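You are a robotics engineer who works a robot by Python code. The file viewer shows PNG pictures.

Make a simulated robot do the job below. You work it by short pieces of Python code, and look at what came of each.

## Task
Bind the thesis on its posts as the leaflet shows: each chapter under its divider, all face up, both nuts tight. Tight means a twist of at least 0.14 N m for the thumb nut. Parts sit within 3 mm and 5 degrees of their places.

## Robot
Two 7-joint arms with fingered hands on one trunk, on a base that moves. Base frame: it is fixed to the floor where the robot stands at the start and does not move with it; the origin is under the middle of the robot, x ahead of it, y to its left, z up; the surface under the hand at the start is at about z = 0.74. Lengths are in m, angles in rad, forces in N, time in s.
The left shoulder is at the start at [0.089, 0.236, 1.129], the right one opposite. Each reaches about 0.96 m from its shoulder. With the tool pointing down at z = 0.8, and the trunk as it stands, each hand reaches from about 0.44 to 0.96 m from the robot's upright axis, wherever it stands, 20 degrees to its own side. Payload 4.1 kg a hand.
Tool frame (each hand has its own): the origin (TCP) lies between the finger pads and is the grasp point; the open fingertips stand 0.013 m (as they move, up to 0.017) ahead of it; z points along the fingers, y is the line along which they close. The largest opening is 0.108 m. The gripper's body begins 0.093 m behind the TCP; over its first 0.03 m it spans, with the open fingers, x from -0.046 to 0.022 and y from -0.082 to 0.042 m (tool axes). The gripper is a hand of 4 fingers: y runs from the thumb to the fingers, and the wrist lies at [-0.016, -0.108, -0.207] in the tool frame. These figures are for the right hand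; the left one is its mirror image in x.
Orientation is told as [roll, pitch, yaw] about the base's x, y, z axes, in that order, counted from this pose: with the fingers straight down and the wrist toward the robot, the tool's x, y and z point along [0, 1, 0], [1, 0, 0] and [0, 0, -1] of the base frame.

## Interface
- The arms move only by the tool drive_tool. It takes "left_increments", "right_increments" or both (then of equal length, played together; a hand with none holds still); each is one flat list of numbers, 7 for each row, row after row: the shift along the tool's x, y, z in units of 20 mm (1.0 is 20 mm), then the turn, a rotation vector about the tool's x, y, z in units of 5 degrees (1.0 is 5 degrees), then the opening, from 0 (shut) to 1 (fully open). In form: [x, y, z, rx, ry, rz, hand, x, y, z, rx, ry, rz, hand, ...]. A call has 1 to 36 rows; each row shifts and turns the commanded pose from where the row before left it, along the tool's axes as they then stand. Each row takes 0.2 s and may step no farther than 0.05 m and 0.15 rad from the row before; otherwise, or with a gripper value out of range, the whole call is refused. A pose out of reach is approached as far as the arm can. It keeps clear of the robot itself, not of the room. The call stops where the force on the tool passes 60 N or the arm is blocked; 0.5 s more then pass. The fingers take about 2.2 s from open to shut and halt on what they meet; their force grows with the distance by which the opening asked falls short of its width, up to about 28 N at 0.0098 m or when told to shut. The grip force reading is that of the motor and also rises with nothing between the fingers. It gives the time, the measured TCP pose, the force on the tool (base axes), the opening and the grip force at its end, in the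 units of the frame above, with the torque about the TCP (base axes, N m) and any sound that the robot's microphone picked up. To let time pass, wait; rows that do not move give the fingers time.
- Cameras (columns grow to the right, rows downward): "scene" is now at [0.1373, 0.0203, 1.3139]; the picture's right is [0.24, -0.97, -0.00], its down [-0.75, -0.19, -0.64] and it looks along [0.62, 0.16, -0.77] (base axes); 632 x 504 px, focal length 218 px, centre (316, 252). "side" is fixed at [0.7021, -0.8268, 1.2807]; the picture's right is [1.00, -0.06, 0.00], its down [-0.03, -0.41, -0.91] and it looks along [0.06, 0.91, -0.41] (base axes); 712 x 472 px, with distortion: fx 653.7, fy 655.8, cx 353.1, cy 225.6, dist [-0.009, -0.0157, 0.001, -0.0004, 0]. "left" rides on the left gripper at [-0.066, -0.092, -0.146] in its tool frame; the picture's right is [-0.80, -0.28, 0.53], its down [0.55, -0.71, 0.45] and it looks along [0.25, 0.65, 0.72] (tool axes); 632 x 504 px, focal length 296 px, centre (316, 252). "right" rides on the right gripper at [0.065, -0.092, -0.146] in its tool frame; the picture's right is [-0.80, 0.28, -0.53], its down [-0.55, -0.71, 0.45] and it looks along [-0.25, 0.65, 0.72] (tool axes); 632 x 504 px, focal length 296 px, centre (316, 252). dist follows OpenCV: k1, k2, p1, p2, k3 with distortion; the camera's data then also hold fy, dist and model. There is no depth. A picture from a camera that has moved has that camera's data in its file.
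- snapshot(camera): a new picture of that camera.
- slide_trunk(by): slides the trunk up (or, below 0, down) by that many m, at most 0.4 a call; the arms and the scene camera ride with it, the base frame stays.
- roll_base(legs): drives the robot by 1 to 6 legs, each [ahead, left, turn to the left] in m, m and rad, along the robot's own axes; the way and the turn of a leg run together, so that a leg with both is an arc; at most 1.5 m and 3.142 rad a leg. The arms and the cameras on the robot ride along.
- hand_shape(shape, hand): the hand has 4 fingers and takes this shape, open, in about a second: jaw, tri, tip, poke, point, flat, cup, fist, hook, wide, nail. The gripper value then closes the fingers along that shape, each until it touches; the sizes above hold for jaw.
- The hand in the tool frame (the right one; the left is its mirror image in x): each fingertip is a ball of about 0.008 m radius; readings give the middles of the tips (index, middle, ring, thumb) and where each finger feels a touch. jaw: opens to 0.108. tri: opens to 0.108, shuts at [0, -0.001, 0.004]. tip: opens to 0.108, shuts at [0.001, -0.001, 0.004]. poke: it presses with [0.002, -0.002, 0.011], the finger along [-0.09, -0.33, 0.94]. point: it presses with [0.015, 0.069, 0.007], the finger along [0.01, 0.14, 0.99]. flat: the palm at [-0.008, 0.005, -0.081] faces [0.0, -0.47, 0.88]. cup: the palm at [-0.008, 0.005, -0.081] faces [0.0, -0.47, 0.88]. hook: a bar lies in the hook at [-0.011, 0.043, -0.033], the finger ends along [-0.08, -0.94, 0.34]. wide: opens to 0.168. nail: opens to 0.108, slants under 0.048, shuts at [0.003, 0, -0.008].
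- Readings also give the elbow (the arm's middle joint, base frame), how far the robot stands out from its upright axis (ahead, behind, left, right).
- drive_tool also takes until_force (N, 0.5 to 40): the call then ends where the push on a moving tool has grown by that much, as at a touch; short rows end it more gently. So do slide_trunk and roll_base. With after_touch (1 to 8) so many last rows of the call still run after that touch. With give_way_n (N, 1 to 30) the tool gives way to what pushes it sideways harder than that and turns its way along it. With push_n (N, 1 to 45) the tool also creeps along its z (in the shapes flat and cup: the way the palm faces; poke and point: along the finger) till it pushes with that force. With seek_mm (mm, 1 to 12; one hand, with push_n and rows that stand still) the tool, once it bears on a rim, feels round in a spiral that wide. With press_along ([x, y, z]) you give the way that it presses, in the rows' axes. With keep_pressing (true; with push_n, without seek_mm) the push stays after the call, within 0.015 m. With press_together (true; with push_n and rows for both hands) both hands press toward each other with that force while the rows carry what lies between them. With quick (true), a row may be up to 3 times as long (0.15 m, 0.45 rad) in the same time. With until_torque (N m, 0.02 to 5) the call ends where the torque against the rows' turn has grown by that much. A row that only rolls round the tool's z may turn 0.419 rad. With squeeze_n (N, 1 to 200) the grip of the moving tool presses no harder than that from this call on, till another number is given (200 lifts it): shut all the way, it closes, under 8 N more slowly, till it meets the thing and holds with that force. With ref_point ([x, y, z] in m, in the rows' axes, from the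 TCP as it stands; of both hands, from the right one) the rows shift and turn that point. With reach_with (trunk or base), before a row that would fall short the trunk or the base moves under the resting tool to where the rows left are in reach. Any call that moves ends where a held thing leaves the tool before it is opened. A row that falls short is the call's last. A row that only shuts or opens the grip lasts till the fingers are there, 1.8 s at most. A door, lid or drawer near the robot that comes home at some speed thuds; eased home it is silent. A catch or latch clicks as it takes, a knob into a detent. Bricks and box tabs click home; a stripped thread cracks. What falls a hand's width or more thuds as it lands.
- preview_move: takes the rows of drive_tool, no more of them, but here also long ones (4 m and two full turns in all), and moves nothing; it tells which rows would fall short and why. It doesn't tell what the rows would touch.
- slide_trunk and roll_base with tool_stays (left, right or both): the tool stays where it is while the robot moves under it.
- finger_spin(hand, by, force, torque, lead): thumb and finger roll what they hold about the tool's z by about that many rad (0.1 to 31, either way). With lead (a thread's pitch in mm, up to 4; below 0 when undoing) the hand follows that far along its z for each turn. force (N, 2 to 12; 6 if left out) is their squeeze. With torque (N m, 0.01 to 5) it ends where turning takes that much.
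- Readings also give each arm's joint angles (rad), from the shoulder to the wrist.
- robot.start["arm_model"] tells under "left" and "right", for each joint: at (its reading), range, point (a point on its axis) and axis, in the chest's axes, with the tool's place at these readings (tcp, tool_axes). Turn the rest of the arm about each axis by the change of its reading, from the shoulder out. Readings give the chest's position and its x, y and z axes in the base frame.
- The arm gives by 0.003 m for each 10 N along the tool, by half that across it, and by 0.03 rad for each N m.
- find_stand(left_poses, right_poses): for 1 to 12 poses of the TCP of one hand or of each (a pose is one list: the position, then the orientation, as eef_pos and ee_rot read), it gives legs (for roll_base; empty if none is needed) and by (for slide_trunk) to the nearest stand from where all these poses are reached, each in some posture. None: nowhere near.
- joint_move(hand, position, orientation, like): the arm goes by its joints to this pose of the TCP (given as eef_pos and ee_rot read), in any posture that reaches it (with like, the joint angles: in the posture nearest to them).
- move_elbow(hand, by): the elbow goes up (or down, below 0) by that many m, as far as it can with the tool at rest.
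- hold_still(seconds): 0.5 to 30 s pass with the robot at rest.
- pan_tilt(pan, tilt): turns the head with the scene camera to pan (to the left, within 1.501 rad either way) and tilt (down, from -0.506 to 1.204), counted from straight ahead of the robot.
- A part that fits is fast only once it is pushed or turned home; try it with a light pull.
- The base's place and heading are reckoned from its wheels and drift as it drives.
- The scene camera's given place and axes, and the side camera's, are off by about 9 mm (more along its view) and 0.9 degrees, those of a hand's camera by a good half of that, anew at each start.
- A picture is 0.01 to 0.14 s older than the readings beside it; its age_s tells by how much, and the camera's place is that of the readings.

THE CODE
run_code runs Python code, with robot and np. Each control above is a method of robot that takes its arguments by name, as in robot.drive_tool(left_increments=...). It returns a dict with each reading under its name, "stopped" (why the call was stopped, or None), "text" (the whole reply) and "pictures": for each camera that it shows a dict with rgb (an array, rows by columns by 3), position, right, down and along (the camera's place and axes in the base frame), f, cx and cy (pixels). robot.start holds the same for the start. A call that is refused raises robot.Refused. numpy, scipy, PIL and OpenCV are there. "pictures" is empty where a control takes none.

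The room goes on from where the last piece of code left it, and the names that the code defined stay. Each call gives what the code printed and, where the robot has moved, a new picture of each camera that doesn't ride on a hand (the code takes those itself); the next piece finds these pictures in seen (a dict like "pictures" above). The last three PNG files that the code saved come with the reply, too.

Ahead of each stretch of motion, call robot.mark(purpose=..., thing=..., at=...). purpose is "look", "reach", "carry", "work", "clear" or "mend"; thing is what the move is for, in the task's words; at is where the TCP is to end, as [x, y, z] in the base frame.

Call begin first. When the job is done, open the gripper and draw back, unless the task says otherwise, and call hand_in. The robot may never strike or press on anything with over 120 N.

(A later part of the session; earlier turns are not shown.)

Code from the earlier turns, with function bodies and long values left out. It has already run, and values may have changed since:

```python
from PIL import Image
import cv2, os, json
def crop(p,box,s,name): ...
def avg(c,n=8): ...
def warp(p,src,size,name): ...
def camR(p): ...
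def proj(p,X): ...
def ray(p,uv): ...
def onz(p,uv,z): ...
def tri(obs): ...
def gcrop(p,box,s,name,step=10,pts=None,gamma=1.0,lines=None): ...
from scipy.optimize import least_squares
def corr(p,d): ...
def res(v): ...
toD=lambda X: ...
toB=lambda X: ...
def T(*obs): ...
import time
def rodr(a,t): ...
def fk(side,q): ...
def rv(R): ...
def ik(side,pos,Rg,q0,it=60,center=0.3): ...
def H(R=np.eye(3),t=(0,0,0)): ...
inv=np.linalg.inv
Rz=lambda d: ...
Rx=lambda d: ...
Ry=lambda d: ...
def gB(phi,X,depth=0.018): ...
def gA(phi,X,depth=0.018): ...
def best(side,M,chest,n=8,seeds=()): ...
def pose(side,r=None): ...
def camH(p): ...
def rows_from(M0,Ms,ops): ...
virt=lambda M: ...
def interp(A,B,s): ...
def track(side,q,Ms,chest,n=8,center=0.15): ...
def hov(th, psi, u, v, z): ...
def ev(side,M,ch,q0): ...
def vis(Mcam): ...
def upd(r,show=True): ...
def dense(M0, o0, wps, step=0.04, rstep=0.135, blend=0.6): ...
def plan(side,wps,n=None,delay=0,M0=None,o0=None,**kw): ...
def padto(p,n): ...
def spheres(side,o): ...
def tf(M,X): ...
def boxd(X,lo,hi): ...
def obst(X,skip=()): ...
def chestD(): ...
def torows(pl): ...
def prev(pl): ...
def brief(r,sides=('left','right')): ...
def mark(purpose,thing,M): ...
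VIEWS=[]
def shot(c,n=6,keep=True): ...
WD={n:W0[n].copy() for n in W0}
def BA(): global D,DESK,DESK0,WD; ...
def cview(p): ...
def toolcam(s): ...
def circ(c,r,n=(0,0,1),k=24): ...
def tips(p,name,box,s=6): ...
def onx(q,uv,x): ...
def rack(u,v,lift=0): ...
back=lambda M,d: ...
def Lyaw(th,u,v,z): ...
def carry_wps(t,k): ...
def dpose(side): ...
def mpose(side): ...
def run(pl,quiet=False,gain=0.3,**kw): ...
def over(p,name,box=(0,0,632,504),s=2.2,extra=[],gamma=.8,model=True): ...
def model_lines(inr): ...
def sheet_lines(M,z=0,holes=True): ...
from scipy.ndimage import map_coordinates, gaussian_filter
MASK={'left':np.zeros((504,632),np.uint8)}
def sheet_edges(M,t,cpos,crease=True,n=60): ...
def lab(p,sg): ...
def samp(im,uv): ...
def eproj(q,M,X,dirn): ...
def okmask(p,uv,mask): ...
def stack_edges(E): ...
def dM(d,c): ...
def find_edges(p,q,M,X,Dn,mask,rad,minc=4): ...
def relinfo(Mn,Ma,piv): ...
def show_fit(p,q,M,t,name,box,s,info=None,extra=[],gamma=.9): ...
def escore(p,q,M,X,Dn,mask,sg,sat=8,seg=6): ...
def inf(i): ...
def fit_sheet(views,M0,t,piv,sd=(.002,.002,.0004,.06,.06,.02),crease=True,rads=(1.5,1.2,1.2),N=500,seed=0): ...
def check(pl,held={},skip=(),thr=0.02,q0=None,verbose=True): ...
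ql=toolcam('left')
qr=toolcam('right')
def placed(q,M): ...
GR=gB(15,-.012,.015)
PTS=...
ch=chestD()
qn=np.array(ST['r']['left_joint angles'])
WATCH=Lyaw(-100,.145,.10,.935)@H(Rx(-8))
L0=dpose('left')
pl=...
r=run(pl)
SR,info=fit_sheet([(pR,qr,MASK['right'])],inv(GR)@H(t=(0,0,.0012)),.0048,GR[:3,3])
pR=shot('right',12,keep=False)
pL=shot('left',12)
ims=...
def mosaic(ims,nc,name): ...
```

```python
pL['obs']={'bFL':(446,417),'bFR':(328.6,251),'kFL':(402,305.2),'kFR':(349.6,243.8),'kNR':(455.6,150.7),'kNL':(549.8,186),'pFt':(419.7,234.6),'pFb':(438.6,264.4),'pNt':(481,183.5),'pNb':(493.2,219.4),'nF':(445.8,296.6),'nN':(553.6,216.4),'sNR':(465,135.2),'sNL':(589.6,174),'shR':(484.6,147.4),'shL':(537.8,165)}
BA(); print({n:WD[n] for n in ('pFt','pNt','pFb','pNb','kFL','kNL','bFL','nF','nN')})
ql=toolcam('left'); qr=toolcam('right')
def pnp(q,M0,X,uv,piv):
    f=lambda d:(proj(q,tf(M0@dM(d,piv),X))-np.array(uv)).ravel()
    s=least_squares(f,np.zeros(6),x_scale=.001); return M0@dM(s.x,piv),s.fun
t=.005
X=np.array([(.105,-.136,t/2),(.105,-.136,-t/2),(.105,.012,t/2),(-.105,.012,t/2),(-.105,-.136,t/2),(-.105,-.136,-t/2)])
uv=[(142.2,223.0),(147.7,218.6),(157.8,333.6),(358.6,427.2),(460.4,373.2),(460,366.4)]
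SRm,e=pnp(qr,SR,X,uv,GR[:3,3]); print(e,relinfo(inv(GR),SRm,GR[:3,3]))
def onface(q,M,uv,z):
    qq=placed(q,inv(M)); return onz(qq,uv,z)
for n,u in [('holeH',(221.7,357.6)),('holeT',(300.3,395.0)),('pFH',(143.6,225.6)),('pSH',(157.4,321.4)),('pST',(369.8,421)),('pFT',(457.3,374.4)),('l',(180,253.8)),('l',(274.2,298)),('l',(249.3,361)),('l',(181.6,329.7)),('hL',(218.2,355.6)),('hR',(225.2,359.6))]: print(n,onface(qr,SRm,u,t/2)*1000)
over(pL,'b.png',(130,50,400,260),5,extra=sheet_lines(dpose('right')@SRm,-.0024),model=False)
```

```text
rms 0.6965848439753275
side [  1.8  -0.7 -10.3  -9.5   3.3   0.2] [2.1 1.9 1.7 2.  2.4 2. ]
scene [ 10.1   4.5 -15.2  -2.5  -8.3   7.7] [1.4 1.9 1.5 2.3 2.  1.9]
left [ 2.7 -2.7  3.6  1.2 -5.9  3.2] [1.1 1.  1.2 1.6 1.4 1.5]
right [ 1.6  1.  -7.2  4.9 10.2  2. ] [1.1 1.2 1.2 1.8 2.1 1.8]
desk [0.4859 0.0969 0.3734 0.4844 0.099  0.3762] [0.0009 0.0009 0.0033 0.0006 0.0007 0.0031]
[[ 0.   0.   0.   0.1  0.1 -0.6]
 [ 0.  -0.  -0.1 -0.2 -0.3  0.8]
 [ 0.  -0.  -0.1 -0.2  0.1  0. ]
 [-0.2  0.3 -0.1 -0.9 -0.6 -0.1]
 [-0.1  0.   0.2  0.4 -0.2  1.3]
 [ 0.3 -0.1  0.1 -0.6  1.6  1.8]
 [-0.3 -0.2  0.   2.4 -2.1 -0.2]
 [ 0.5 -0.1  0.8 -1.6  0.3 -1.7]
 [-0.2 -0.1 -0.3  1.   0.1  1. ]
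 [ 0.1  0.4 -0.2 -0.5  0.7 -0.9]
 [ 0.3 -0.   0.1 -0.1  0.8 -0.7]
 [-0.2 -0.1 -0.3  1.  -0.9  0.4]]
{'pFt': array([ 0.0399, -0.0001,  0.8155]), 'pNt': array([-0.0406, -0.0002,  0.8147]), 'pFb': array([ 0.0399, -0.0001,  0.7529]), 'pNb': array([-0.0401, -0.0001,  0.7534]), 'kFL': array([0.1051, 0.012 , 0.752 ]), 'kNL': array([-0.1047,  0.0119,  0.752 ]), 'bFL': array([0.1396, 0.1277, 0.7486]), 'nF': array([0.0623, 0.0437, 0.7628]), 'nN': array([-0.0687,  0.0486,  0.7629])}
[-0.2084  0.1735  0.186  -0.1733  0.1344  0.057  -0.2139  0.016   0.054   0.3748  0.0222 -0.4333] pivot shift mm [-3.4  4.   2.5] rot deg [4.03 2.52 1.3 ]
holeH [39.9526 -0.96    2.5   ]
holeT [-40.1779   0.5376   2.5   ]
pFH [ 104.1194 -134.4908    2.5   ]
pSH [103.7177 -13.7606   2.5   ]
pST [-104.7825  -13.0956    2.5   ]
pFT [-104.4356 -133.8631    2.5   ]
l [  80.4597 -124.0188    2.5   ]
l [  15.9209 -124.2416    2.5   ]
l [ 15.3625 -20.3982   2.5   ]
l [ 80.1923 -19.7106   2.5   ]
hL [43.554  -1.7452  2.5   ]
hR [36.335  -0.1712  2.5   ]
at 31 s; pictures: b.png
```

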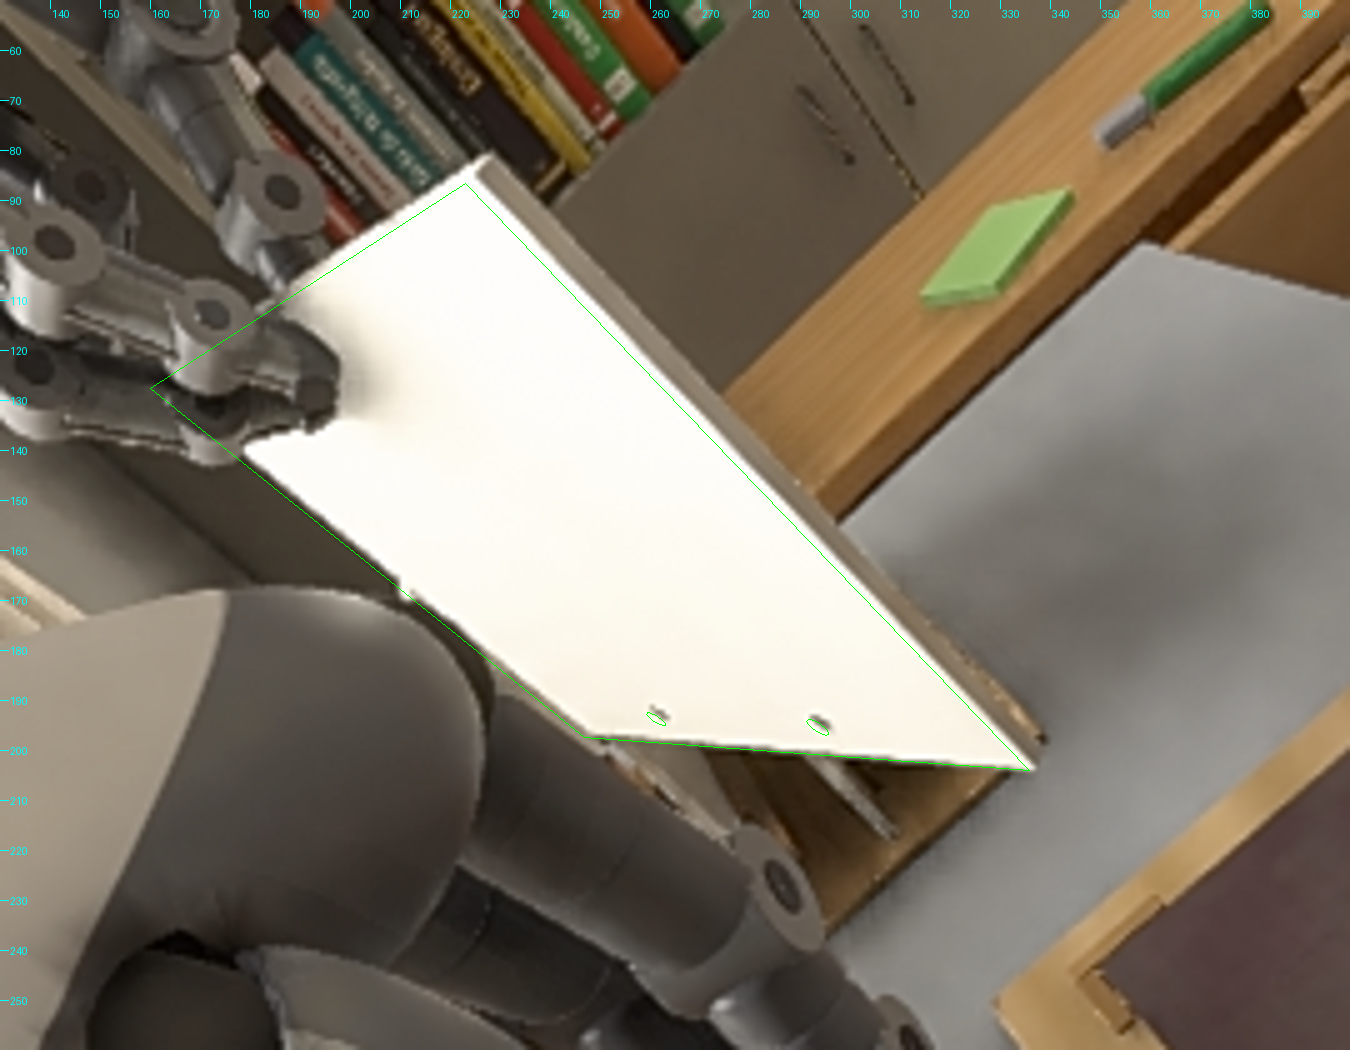

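```python
REF=pL
def hover_wps(S,Mt):
    A=dpose('right'); B=Mt@inv(S)
    m1=interp(A,B,.35); m1[:3,3]=[.065,-.14,1.0]
    m2=interp(A,B,.75); m2[:3,3]=[-.01,-.13,.925]
    return [(m1,0),(m2,0),(B,0)]
Mt=H(t=(0,-.003,.855))
pl={'right':plan('right',hover_wps(SRm,Mt))}; check(pl,held={'right':inv(SRm)},thr=.06); prev(pl)
B=H(t=(0,0,.795))@inv(SRm); check({'right':[(B,0.012)]*8},thr=.06,q0={'right':[.5,.35,-1,1.8,-2,.9,-.6]},skip=('post1','post-1'))
```

```text
rows 20 near: {'right sheet post-1': (40, 19), 'right sheet post1': (40, 19), 'right sheet c0': (56, 3), 'right sheet c2': (41, 0), 'right sheet c1': (46, 1)} [('right', 'margin 0.49 err 0.0000')]
 preview: ['every row is in reach']
 rows 8 near: {'right desk': (4, 0), 'right board': (-3, 0), 'right stack': (3, 0), 'right c0': (47, 0)} [('right', 'margin 0.70 err 0.0000')]
at 31 s; pictures: scene, side
```

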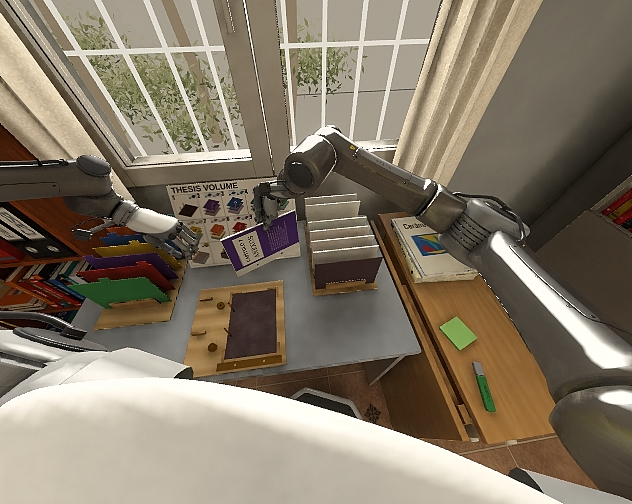

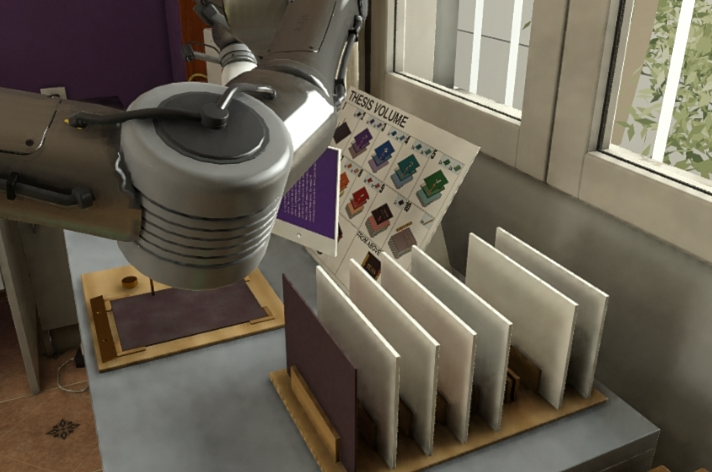

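```python
pl={'right':plan('right',hover_wps(SRm,Mt),n=24)}
mark('carry','chapter 7 (purple)',H(t=(0,0,.80))@inv(SRm))
r=run(pl); print(r['right_fingertips'],r['right_wrist_force'],r['right_torque'])
pR=shot('right',4,keep=False); pL=shot('left',4,keep=False)
Ms=dpose('right')@SRm
over(pR,'a.png',extra=sheet_lines(Ms,.0025)); over(pL,'b.png',(280,60,632,430),3.8,extra=sheet_lines(Ms,.0025))
```

```text
right at [-0.0101 -0.1275  0.852 ] err mm [-1.5  0.7 -1. ] deg [-0.32 -0.01  0.06] F [ 0.7  0.6 -0.4] open 0.0011 grip 28.4 q [ 0.38  0.22 -0.88  1.84 -2.24  1.12 -0.65]
 t 36.9 stopped: None ['right_touch: [[0.0085, -0.0003, 0.0039], [-0.0095, -0.0005, 0.0031], -, [0.0011, -0.0061, 0.0024]]']
[[0.0078, 0.0048, 0.0033], [-0.009, 0.004, 0.0032], [-0.0267, -0.0037, -0.0706], [0.0015, -0.0104, 0.0021]] [0.4, 0.8, -0.4] [-0.1, -0.03, 0.0]
at 37 s; pictures: scene, side, a.png, b.png
```

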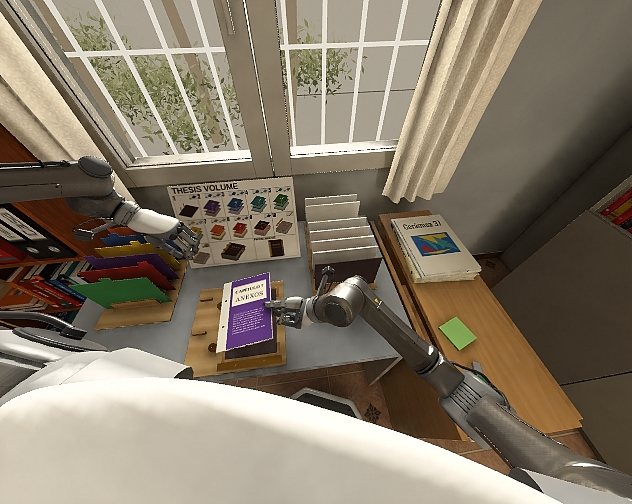

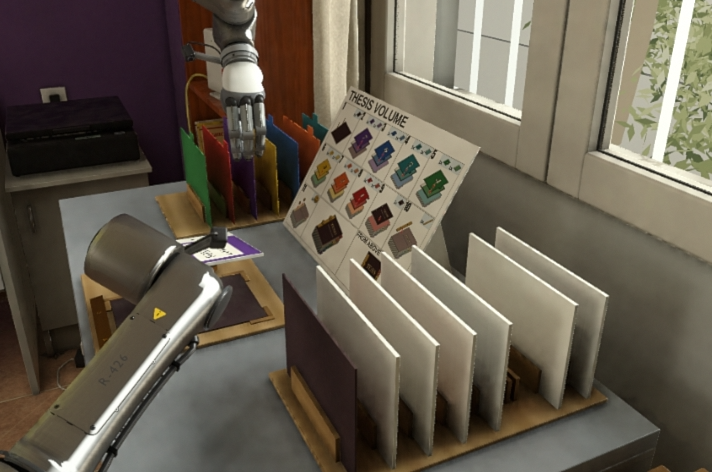

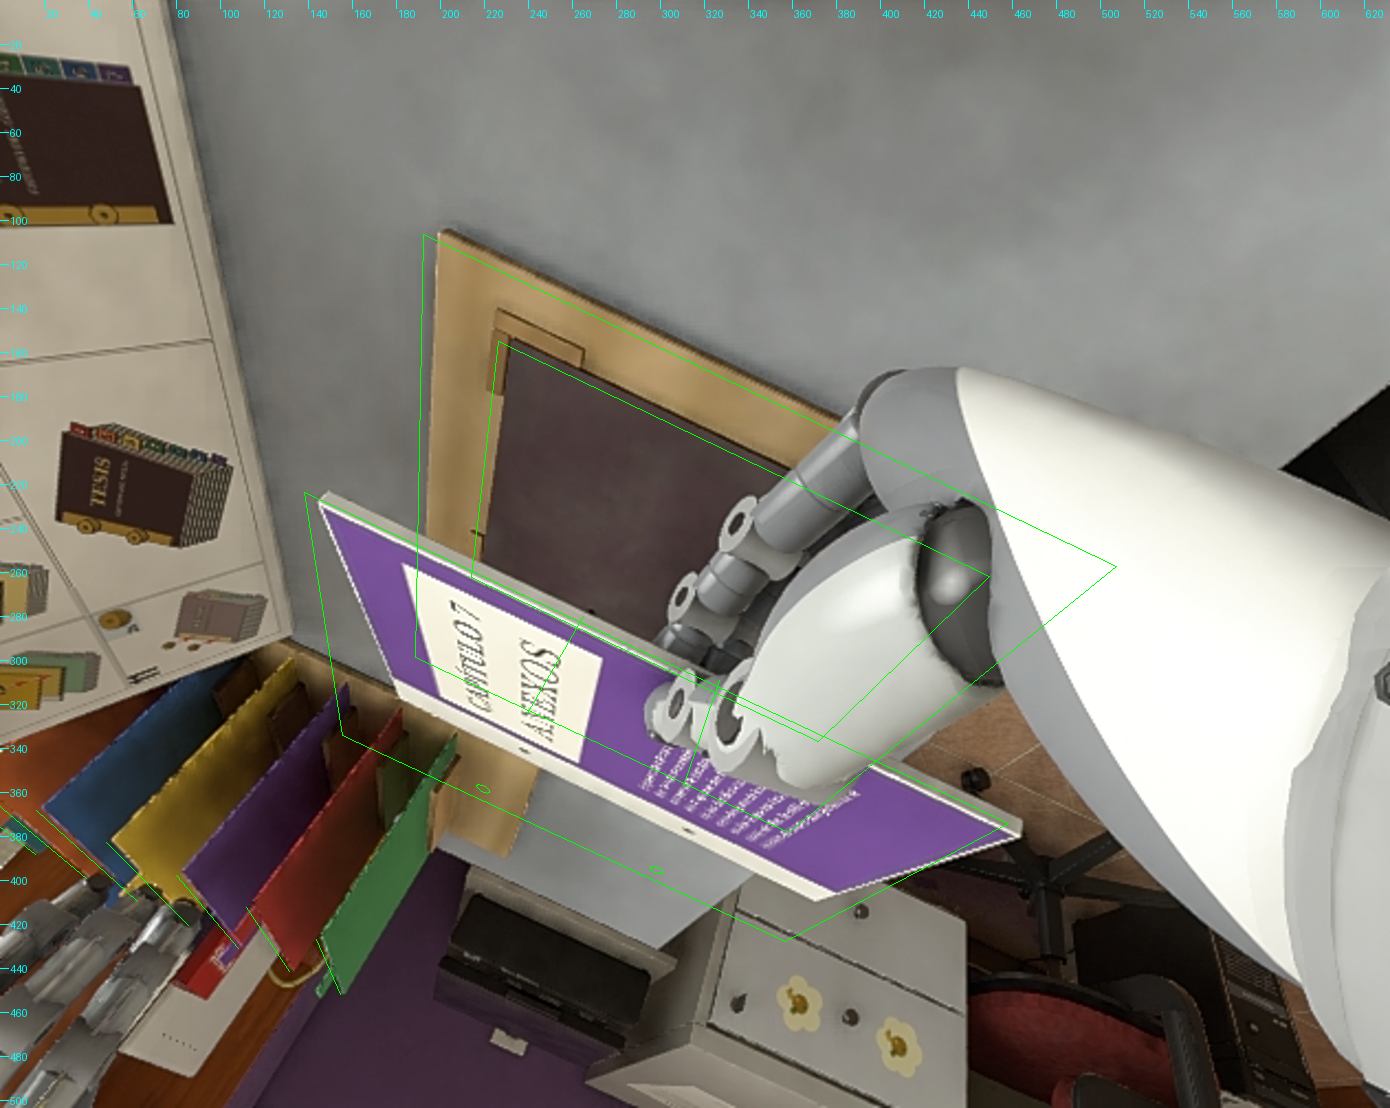

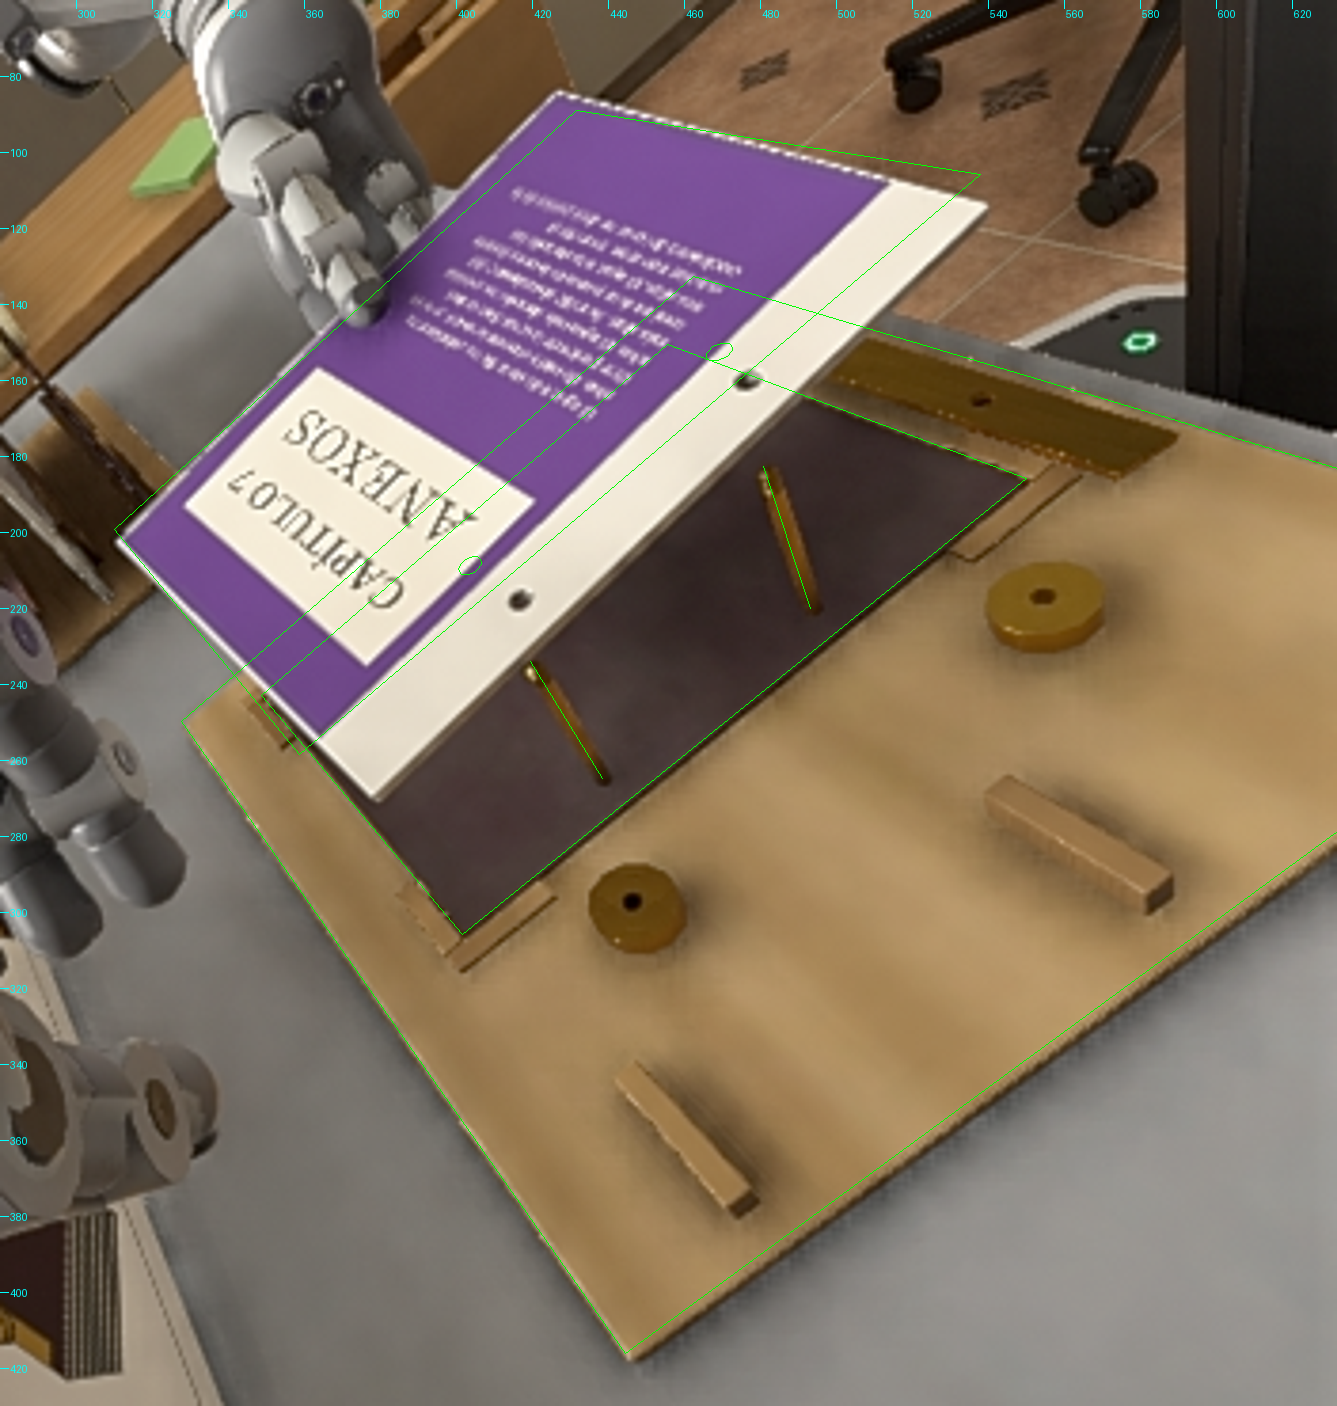

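```python
gcrop(pR,(180,90,400,300),6,'a.png',gamma=.8); gcrop(pR,(0,270,260,470),5.5,'b.png',gamma=.8)
```

```text
at 37 s; pictures: a.png, b.png
```

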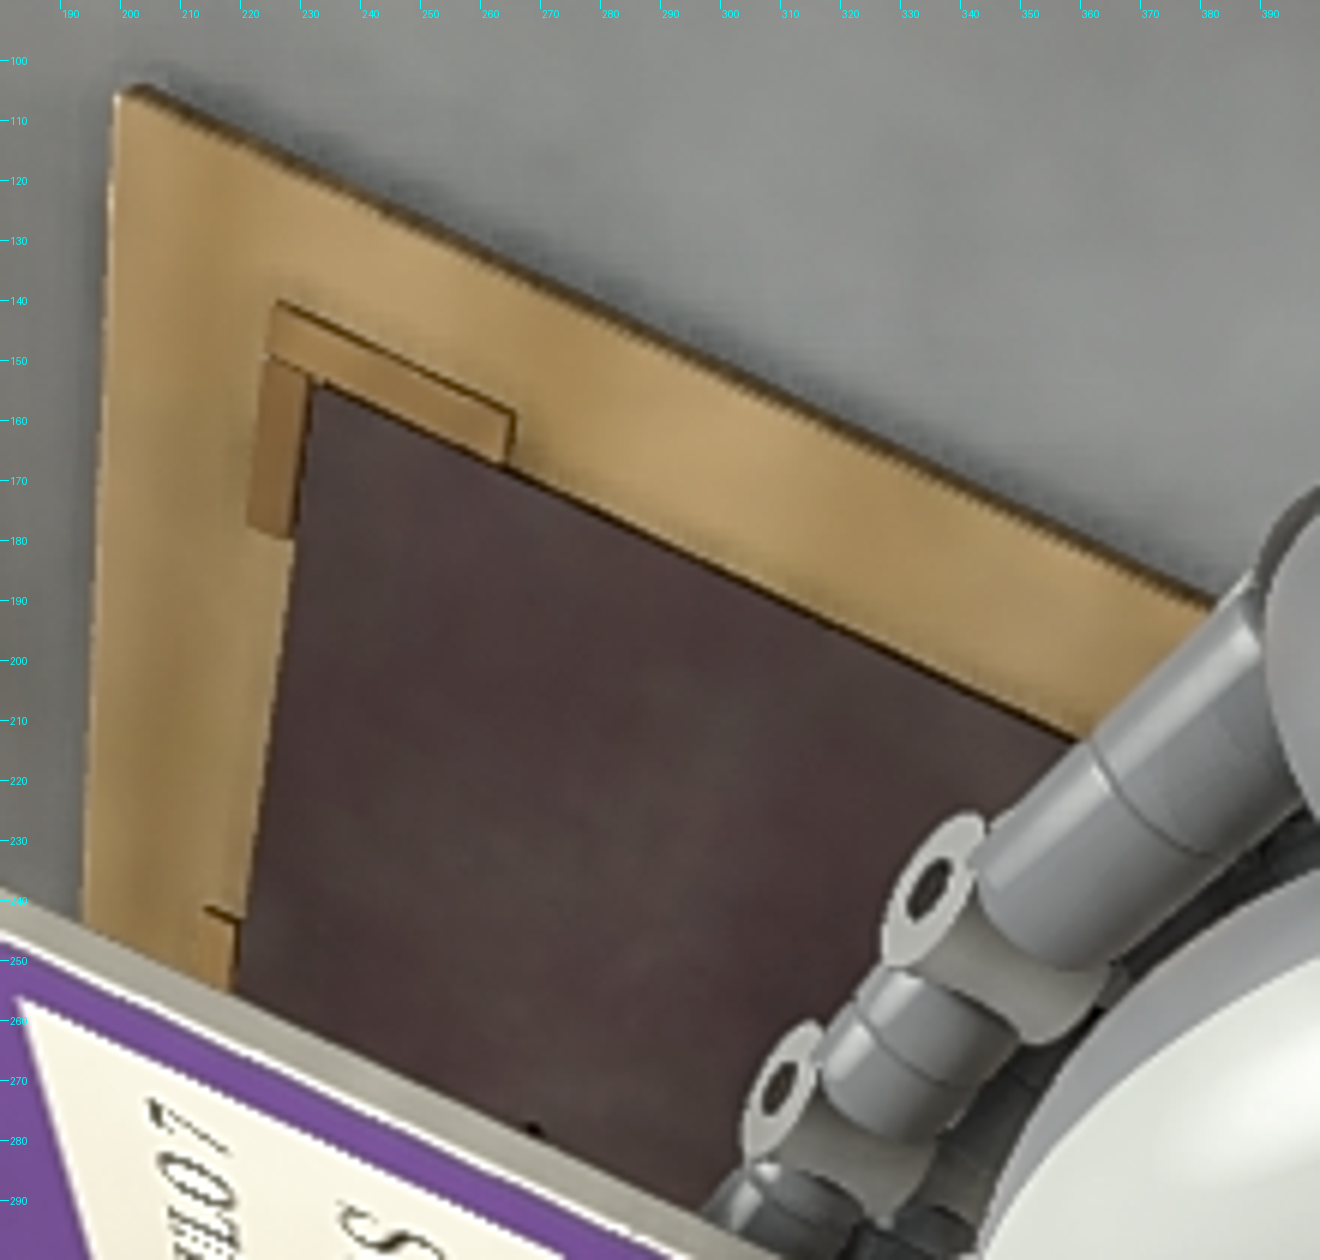

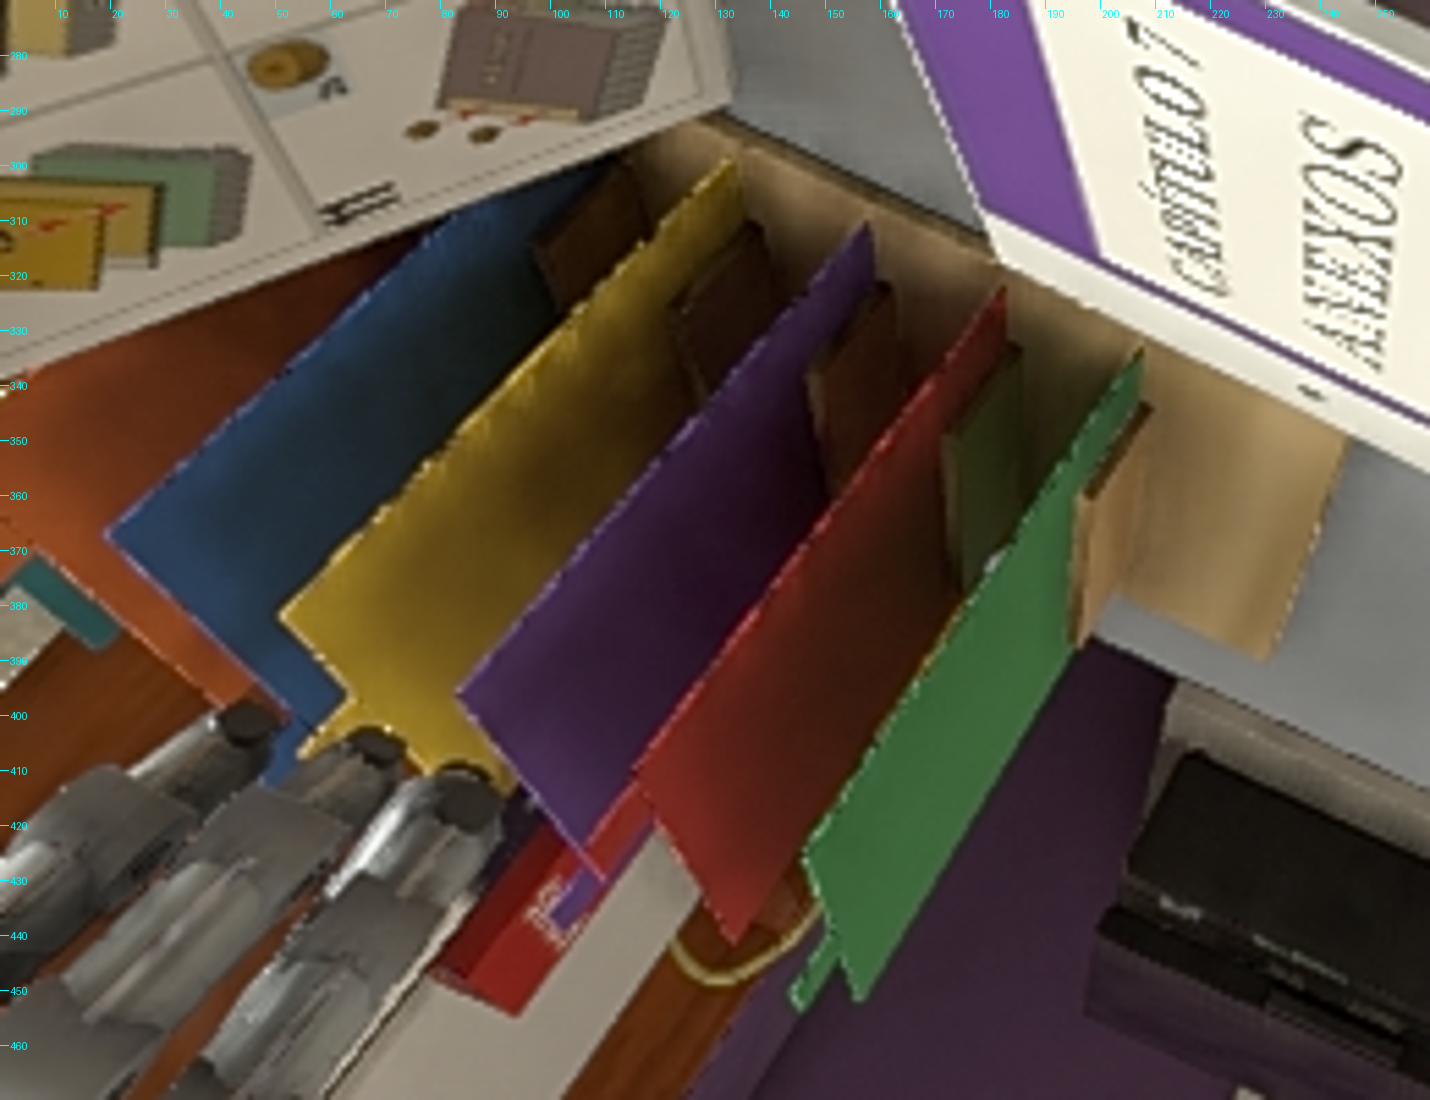

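```python
pR['obs']={'bFR':(199.2,105.8),'kFR':(232.2,154.2),'blR':(19.3,367),'pR':(83.2,396),'gR':(146.4,425.6),'gL':(156.2,451.8),'rL':(133.5,441.2),'yB':(133.3,298.4),'pB':(157.7,310.2),'rB':(182.6,322.4),'gB':(207.6,333.2),'dNL':(230.6,389.6),'lBL':(133,289)}
VIEWS.append(pR); BA(); ql=toolcam('left'); qr=toolcam('right')
for j,p in enumerate(VIEWS):
    for n,uv in list(p.get('obs',{}).items()):
        e=proj(cview(p),WD[n])[0]-uv
        if np.linalg.norm(e)>2: print(j,p['cam'],n,e)
print({n:WD[n] for n in ('pFt','pNt','pFb','pNb','kFL','kNL','bFL','nF','nN','gR','pR','blR','c4R')})
KIND={'k':'chapter','tab':None}
def sheet_edges(M,t,cpos,crease=True,n=60):
    c=tf(inv(M),cpos)[0]; zn=np.sign(c[2])*t/2; out=[]; printed=KIND['k']=='chapter' and c[2]>0
    def seg(a,b,z,m=n):
        a=np.array(a,float);b=np.array(b,float); f=np.linspace(.03,.97,m)[:,None]; out.append((np.c_[a+(b-a)*f,np.full(m,z)],np.r_[(b-a)/np.linalg.norm(b-a),0]))
    for a,b,nr,nm in [((-.105,.012),(.105,.012),(0,1),'spine'),((-.105,-.136),(.105,-.136),(0,-1),'fore'),((.105,-.136),(.105,.012),(1,0),'head'),((-.105,-.136),(-.105,.012),(-1,0),'tail')]:
        vis_=(c[:2]-np.array(a))@np.array(nr)>0
        zs=[-zn]+([zn] if crease and t>.004 else []) if vis_ else [zn]
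        if printed and nm!='spine':
            if nm=='fore':
                if vis_: seg(a,b,-zn)
            else: seg((a[0],-.012),(a[0],.011),zs[0],12)
            continue
        for z in zs:
            if nm=='fore' and KIND['tab'] is not None:
                x0=KIND['tab']
                if x0-.016>-.095: seg(a,(x0-.016,-.136),z,max(6,int(n*(x0+.089)/.21)//6*6))
                if x0+.016<.095: seg((x0+.016,-.136),b,z,max(6,int(n*(.089-x0)/.21)//6*6))
            else: seg(a,b,z)
    if printed:
        x,y0,y1=PR[:3]; seg((-x,y1),(x,y1),zn); seg((x,y0),(x,y1),zn); seg((-x,y0),(-x,y1),zn); seg((-x,y0),(x,y0),zn)
        a,b,c0,c1=PR[3:]; seg((a,c0),(a,c1),zn,n//2); seg((b,c0),(b,c1),zn,n//2); seg((a,c0),(b,c0),zn,n//2); seg((a,c1),(b,c1),zn,n//2)
    return out
PR=[.1041,-.1348,-.0134,.0156,.0803,-.124,-.020]
def cam_pnp(q,X,uv,sd=(.001,.001,.001,.002,.002,.002),px=.3):
    def f(d): r=(proj(corr(q,d),X)-np.array(uv)).ravel()/px; return np.r_[np.sign(r)*np.sqrt(np.log1p(r*r)),d/np.array(sd)]
    s=least_squares(f,np.zeros(6),x_scale=.001); return corr(q,s.x),s.x,np.abs(proj(corr(q,s.x),X)-np.array(uv)).mean()
def refcam(p): return cam_pnp(cview(p),np.array([WD[n] for n in p['obs']]),list(p['obs'].values()))
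QREF,d,e=refcam(REF); print(d,e); QR0,d,e=refcam(pR); print(d,e); REFR=pR
def hp(p):
    g=cv2.cvtColor(p['rgb'],cv2.COLOR_RGB2GRAY).astype(np.float32)+8; g=np.log(g); g=gaussian_filter(g,.7)-gaussian_filter(g,4); return np.clip(128+260*g,0,255).astype(np.uint8)
FEAT=np.array([(.1396,.1277,.7486),tuple(WD['nF']),tuple(WD['nN']),(.105,.012,.752),(-.105,.012,.752)]+[tuple(onz(QREF,uv,z)) for uv,z in [((441.5,342),.757),((446,339),.757),((474,376),.757),((479,376),.749),((538.5,268),.757),((544,263.5),.757),((581,295),.757),((587.5,294),.749),((425,295.5),.75),((401.5,315),.75),((534.5,207),.75),((589.6,174),.752),((537.8,165),.754)]])
def register(p,q0,ref=None,qref=None,X=None,verbose=True):
    ref=ref or REF; qref=qref or QREF; X=FEAT if X is None else X
    Hm=cv2.findHomography(proj(qref,X),proj(q0,X))[0]; A=cv2.warpPerspective(hp(ref),np.array([[1,0,-.5],[0,1,-.5],[0,0,1]])@Hm@np.array([[1,0,.5],[0,1,.5],[0,0,1]]),(632,504),flags=cv2.INTER_CUBIC)
    a=cv2.perspectiveTransform(proj(qref,X)[None],Hm)[0]-.5
    b,st,er=cv2.calcOpticalFlowPyrLK(A,hp(p),np.float32(a),None,winSize=(13,13),maxLevel=1,criteria=(3,40,.003)); ok=st.ravel()>0
    q,d,e=cam_pnp(q0,X[ok],b[ok]+.5)
    if verbose: print(' reg',ok.sum(),(d*1000).round(1),round(e,2))
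    return q
QL=register(pL,cview(pL))
t0=time.time()
S0=SRm@dM(np.r_[0,0,0,np.radians([-10,0,0])],GR[:3,3])
SRh,info=fit_sheet([(pR,qr,MASK['right'])],S0,.005,GR[:3,3],sd=(.002,.002,.001,.05,.04,.02)); print(relinfo(inv(GR),SRh,GR[:3,3]),inf(info)); show_fit(pR,qr,SRh,.005,'a.png',(120,200,480,430),4,info)
MsR=camH(QR0)@inv(camH(qr))@SRh
MsL,info=fit_sheet([(pL,QL,None)],MsR,.005,np.array([0,-.04,0]),sd=(.002,.002,.002,.01,.01,.01),N=300); print(inf(info)); show_fit(pL,QL,MsL,.005,'b.png',(300,70,560,290),5,info)
def pp(n,M): print(n,'holes mid mm',(M[:3,3]*1000).round(2),'rot deg',np.degrees(rv(M[:3,:3])).round(2))
pp('right reg',MsR); pp('right raw',dpose('right')@SRh); pp('left',MsL); print(time.time()-t0)
```

```text
rms 0.7047039835279096
side [ 0.6  0.6 -9.8 -9.4  4.   0.4] [1.9 1.3 1.7 2.  2.4 2. ]
scene [  9.5   5.9 -14.6  -2.2  -7.9   8.3] [1.4 1.6 1.3 2.3 2.  1.9]
left [ 3.4 -1.6  4.3  2.1 -5.6  3.7] [0.7 0.8 0.8 1.6 1.3 1.4]
right [-0.3  2.  -6.9  5.4 11.5  2. ] [0.9 0.8 0.8 1.6 1.5 1.7]
desk [0.4853 0.0973 0.3728 0.4839 0.0993 0.3753] [0.0009 0.0009 0.0033 0.0006 0.0007 0.0031]
[[-0.   0.   0.1  0.2 -0.1 -0.7]
 [ 0.1  0.  -0.1 -0.2 -0.1  0.9]
 [ 0.   0.  -0.1 -0.2  0.1  0. ]
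 [-0.3  0.4 -0.1 -1.2 -1.  -0.1]
 [-0.   0.1  0.   0.3  0.1  1.4]
 [ 0.5 -0.1  0.1 -1.2  1.4  2.5]
 [-0.2 -0.1 -0.   1.8 -1.2 -0.2]
 [ 0.2 -0.2  1.2 -1.5 -0.2 -1.3]
 [-0.1  0.1 -0.5  0.7  0.3  1.2]
 [ 0.4  0.4  0.  -0.5  1.1 -0.9]
 [ 0.5 -0.3  0.3  0.5  0.8 -1. ]
 [-0.1 -0.1 -0.3  1.1 -0.5  0.3]
 [-1.1 -0.1 -0.2  0.7 -0.5 -0.2]]
11 right kFL [ 2.1073 -0.4143]
14 right bFR [-1.9581 -0.5465]
{'pFt': array([ 0.04  , -0.0001,  0.8141]), 'pNt': array([-0.0406, -0.0002,  0.8132]), 'pFb': array([ 0.04  , -0.0001,  0.7514]), 'pNb': array([-0.0401, -0.0001,  0.7519]), 'kFL': array([0.1051, 0.012 , 0.7506]), 'kNL': array([-0.1048,  0.0119,  0.7506]), 'bFL': array([0.1397, 0.1277, 0.7472]), 'nF': array([0.0623, 0.0437, 0.7614]), 'nN': array([-0.0687,  0.0486,  0.7615]), 'gR': array([0.1074, 0.2141, 0.8961]), 'pR': array([0.2004, 0.215 , 0.8954]), 'blR': array([0.2915, 0.2137, 0.8961]), 'c4R': array([ 0.2696, -0.4833,  0.8965])}
[-0.     -0.0002 -0.0004  0.001  -0.0006  0.0005] 0.17875829782085528
[-0.0012 -0.0001 -0.0003  0.0007 -0.0004 -0.0002] 0.1182658202915486
 reg 18 [-0.1 -0.2  0.3  0.5  0.2  1.4] 0.22
pivot shift mm [-2.5  6.4  3.2] rot deg [-5.18  4.27  4.56] {'n': 462, 'inl': 458, 'rms': 0.2, 'score': 0.714}
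{'n': 480, 'inl': 434, 'rms': 0.27, 'score': 0.749}
right reg holes mid mm [ -5.89  -2.11 834.42] rot deg [-9.39  1.96  3.02]
right raw holes mid mm [ -5.88  -1.9  835.26] rot deg [-9.35  1.96  3.06]
left holes mid mm [ -6.89  -3.6  834.91] rot deg [-9.39  1.91  3.23]
3.2401087284088135
at 37 s; pictures: a.png, b.png
```

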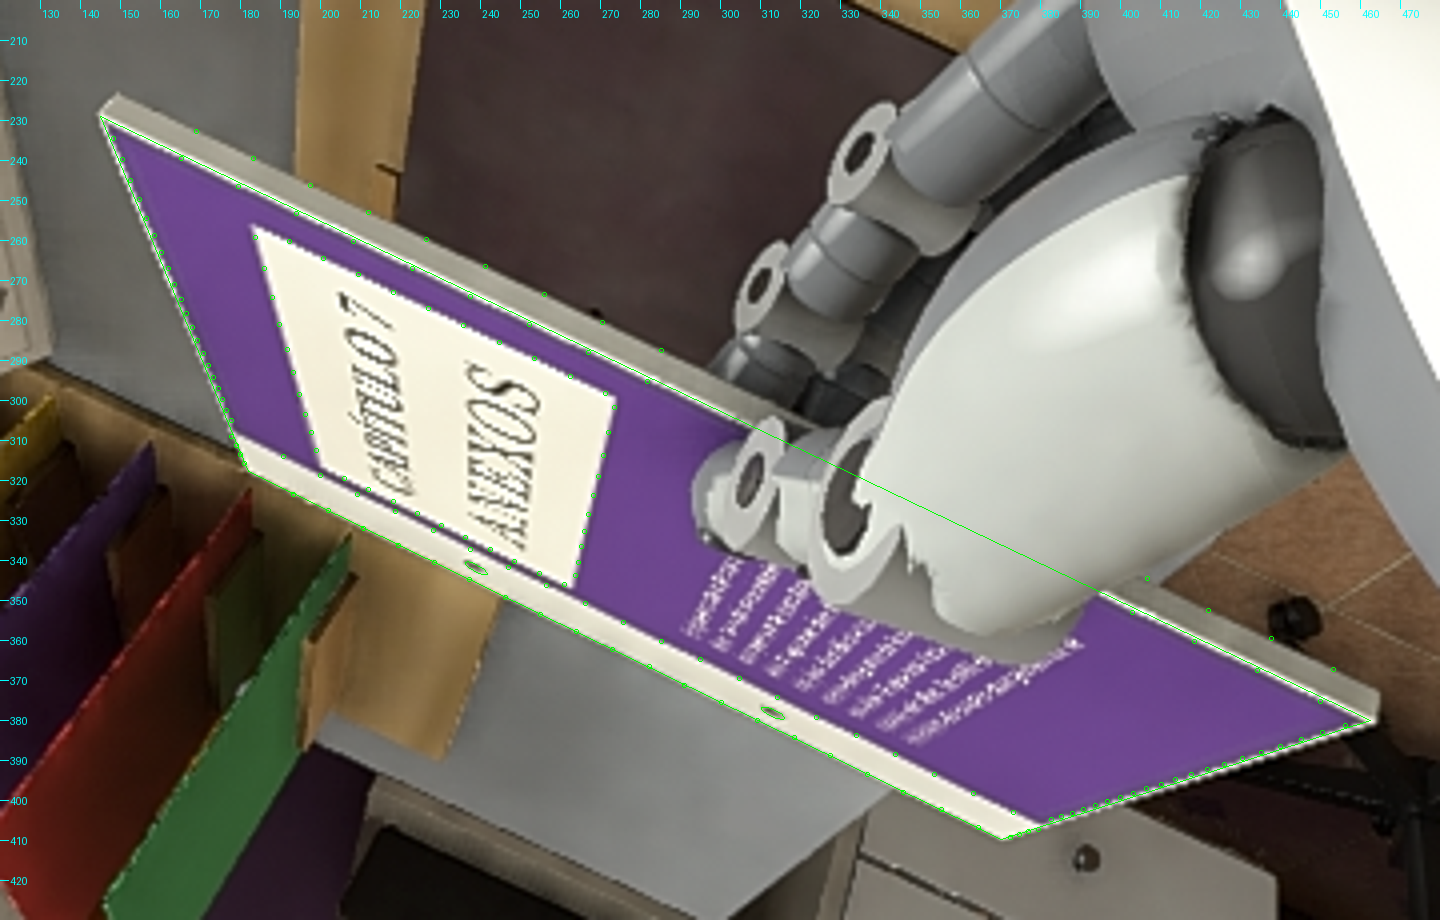

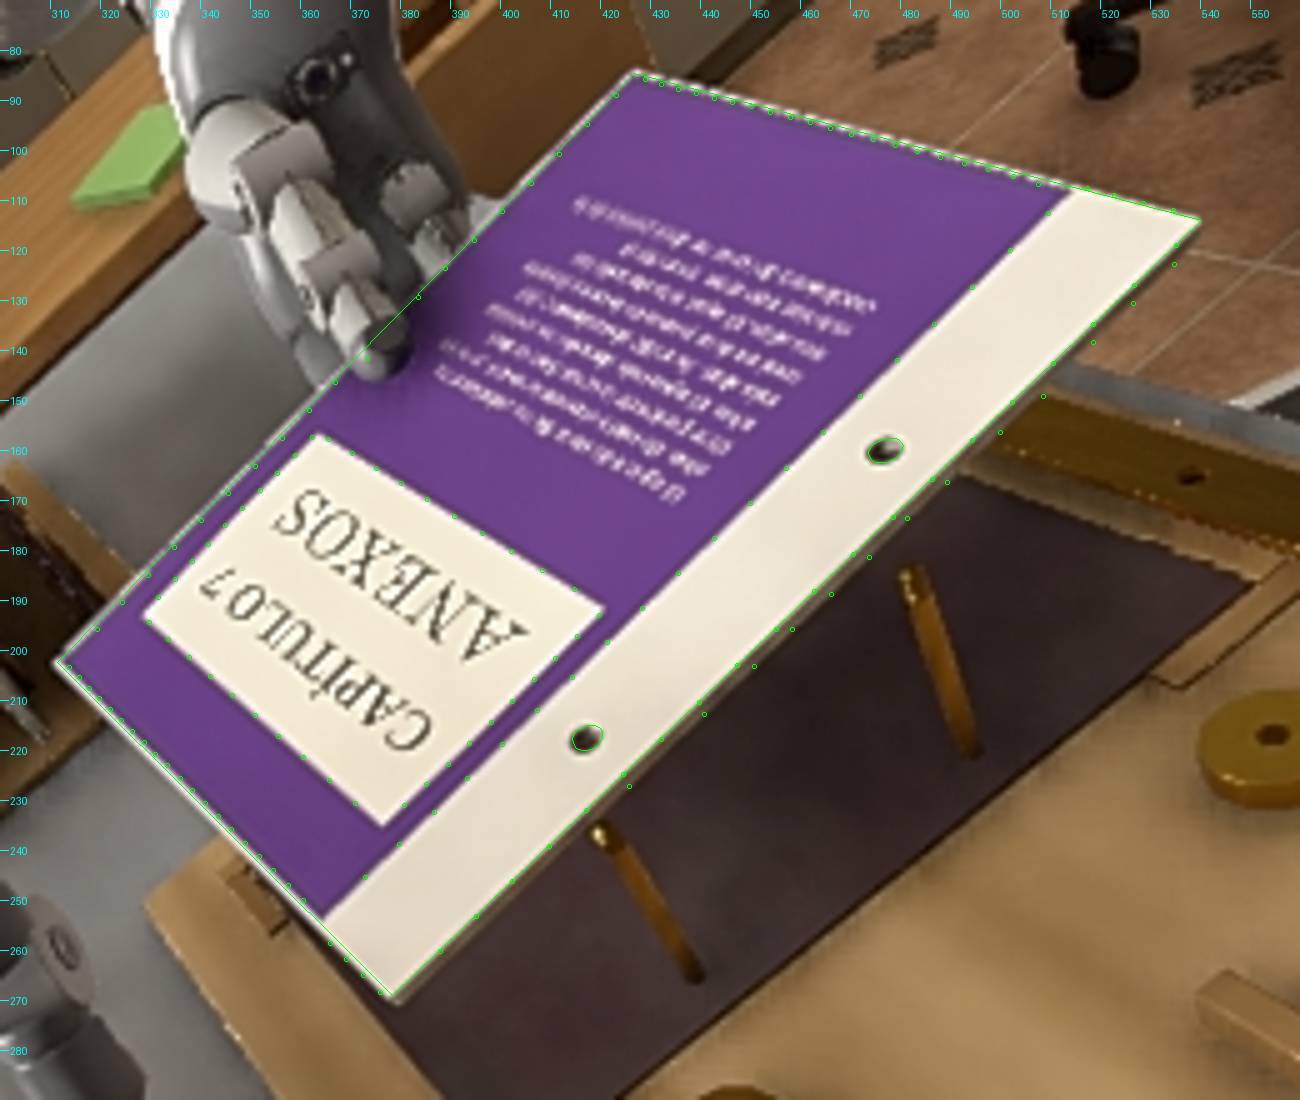

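```python
FEATR=np.array([WD[n] for n in ('bFR','kFR','dNL','lBL')]+[tuple(onz(QR0,uv,z)) for uv,z in [((226,140.5),.7495),((265.6,158.5),.748),((221.5,177.5),.7495),((214.5,241.5),.748),((208.5,344),.778),((195,389),.778)]])
def joint(pL,QL,pR,QR,M0,t,N=0): return fit_sheet([(pL,QL,None),(pR,QR,MASK['right'])],M0,t,np.array([0,-.04,0]),sd=(.002,.002,.002,.01,.01,.01),N=N,rads=(2,1.5,1.2,1.2))
MsJ,info=joint(pL,QL,pR,QR0,interp(MsL,MsR,.5),.005); pp('joint',MsJ); print(inf(info))
Se=inv(dpose('right'))@MsJ
def tgt(z,tilt,u=0,v=0): return H(Rx(tilt),(u,v,z))
pl={'right':plan('right',[(tgt(.8225,-4.5)@inv(Se),0,2.)])}; check(pl,held={'right':inv(Se)})
r=run(pl,gain=0)
pR=shot('right',4,keep=False); pL=shot('left',4,keep=False)
QL=register(pL,cview(pL))
SRh2,info=fit_sheet([(pR,qr,MASK['right'])],SRh,.005,GR[:3,3],sd=(.002,.002,.001,.02,.02,.02),N=150); print(relinfo(inv(GR),SRh2,GR[:3,3]),inf(info))
Mp=dpose('right')@Se@inv(SRh)@SRh2; pp('pred',Mp)
MsL,info=fit_sheet([(pL,QL,None)],Mp,.005,np.array([0,-.04,0]),sd=(.002,.002,.002,.01,.01,.01),N=150); pp('left',MsL); print(inf(info))
axes=[np.array([(s*.04,0,.755),(s*.04,0,.83)]) for s in(-1,1)]
show_fit(pL,QL,Mp,.005,'a.png',(390,150,510,280),9,extra=axes); gcrop(pL,(390,150,510,280),9,'b.png',gamma=.8)
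```

```text
joint holes mid mm [ -6.61  -3.44 835.06] rot deg [-9.52  2.05  3.11]
{'n': 943, 'inl': 850, 'rms': 0.35, 'score': 0.753}
 rows 4 near: {'right sheet post-1': (8, 3), 'right sheet post1': (8, 3)} [('right', 'margin 0.63 err 0.0000')]
   right at [-0.0085 -0.1259  0.8302] err mm [ 0.5 -0.2  1.3] deg [-0.28  0.29 -0.13] F [-0.6 -0.7  0.3] open 0.0014 grip 28.2 q [ 0.29  0.23 -0.89  1.78 -2.23  0.95 -0.75]
 t 38.2 stopped: None ['right_touch: [[0.0101, 0.0016, 0.0041], [-0.0122, -0.0006, 0.0034], -, [0.0, -0.0049, 0.0018]]']
 reg 18 [-0.1 -0.3  0.2  0.5 -0.   1.7] 0.23
pivot shift mm [-3.2  4.4  4.1] rot deg [-4.16  6.97  7.07] {'n': 463, 'inl': 381, 'rms': 0.38, 'score': 0.702}
pred holes mid mm [ -6.55  -1.43 825.1 ] rot deg [-3.47  2.65  2.56]
left holes mid mm [ -5.82   0.92 824.23] rot deg [-4.04  3.45  2.59]
{'n': 500, 'inl': 447, 'rms': 0.31, 'score': 0.726}
at 38 s; pictures: scene, side, a.png, b.png
```

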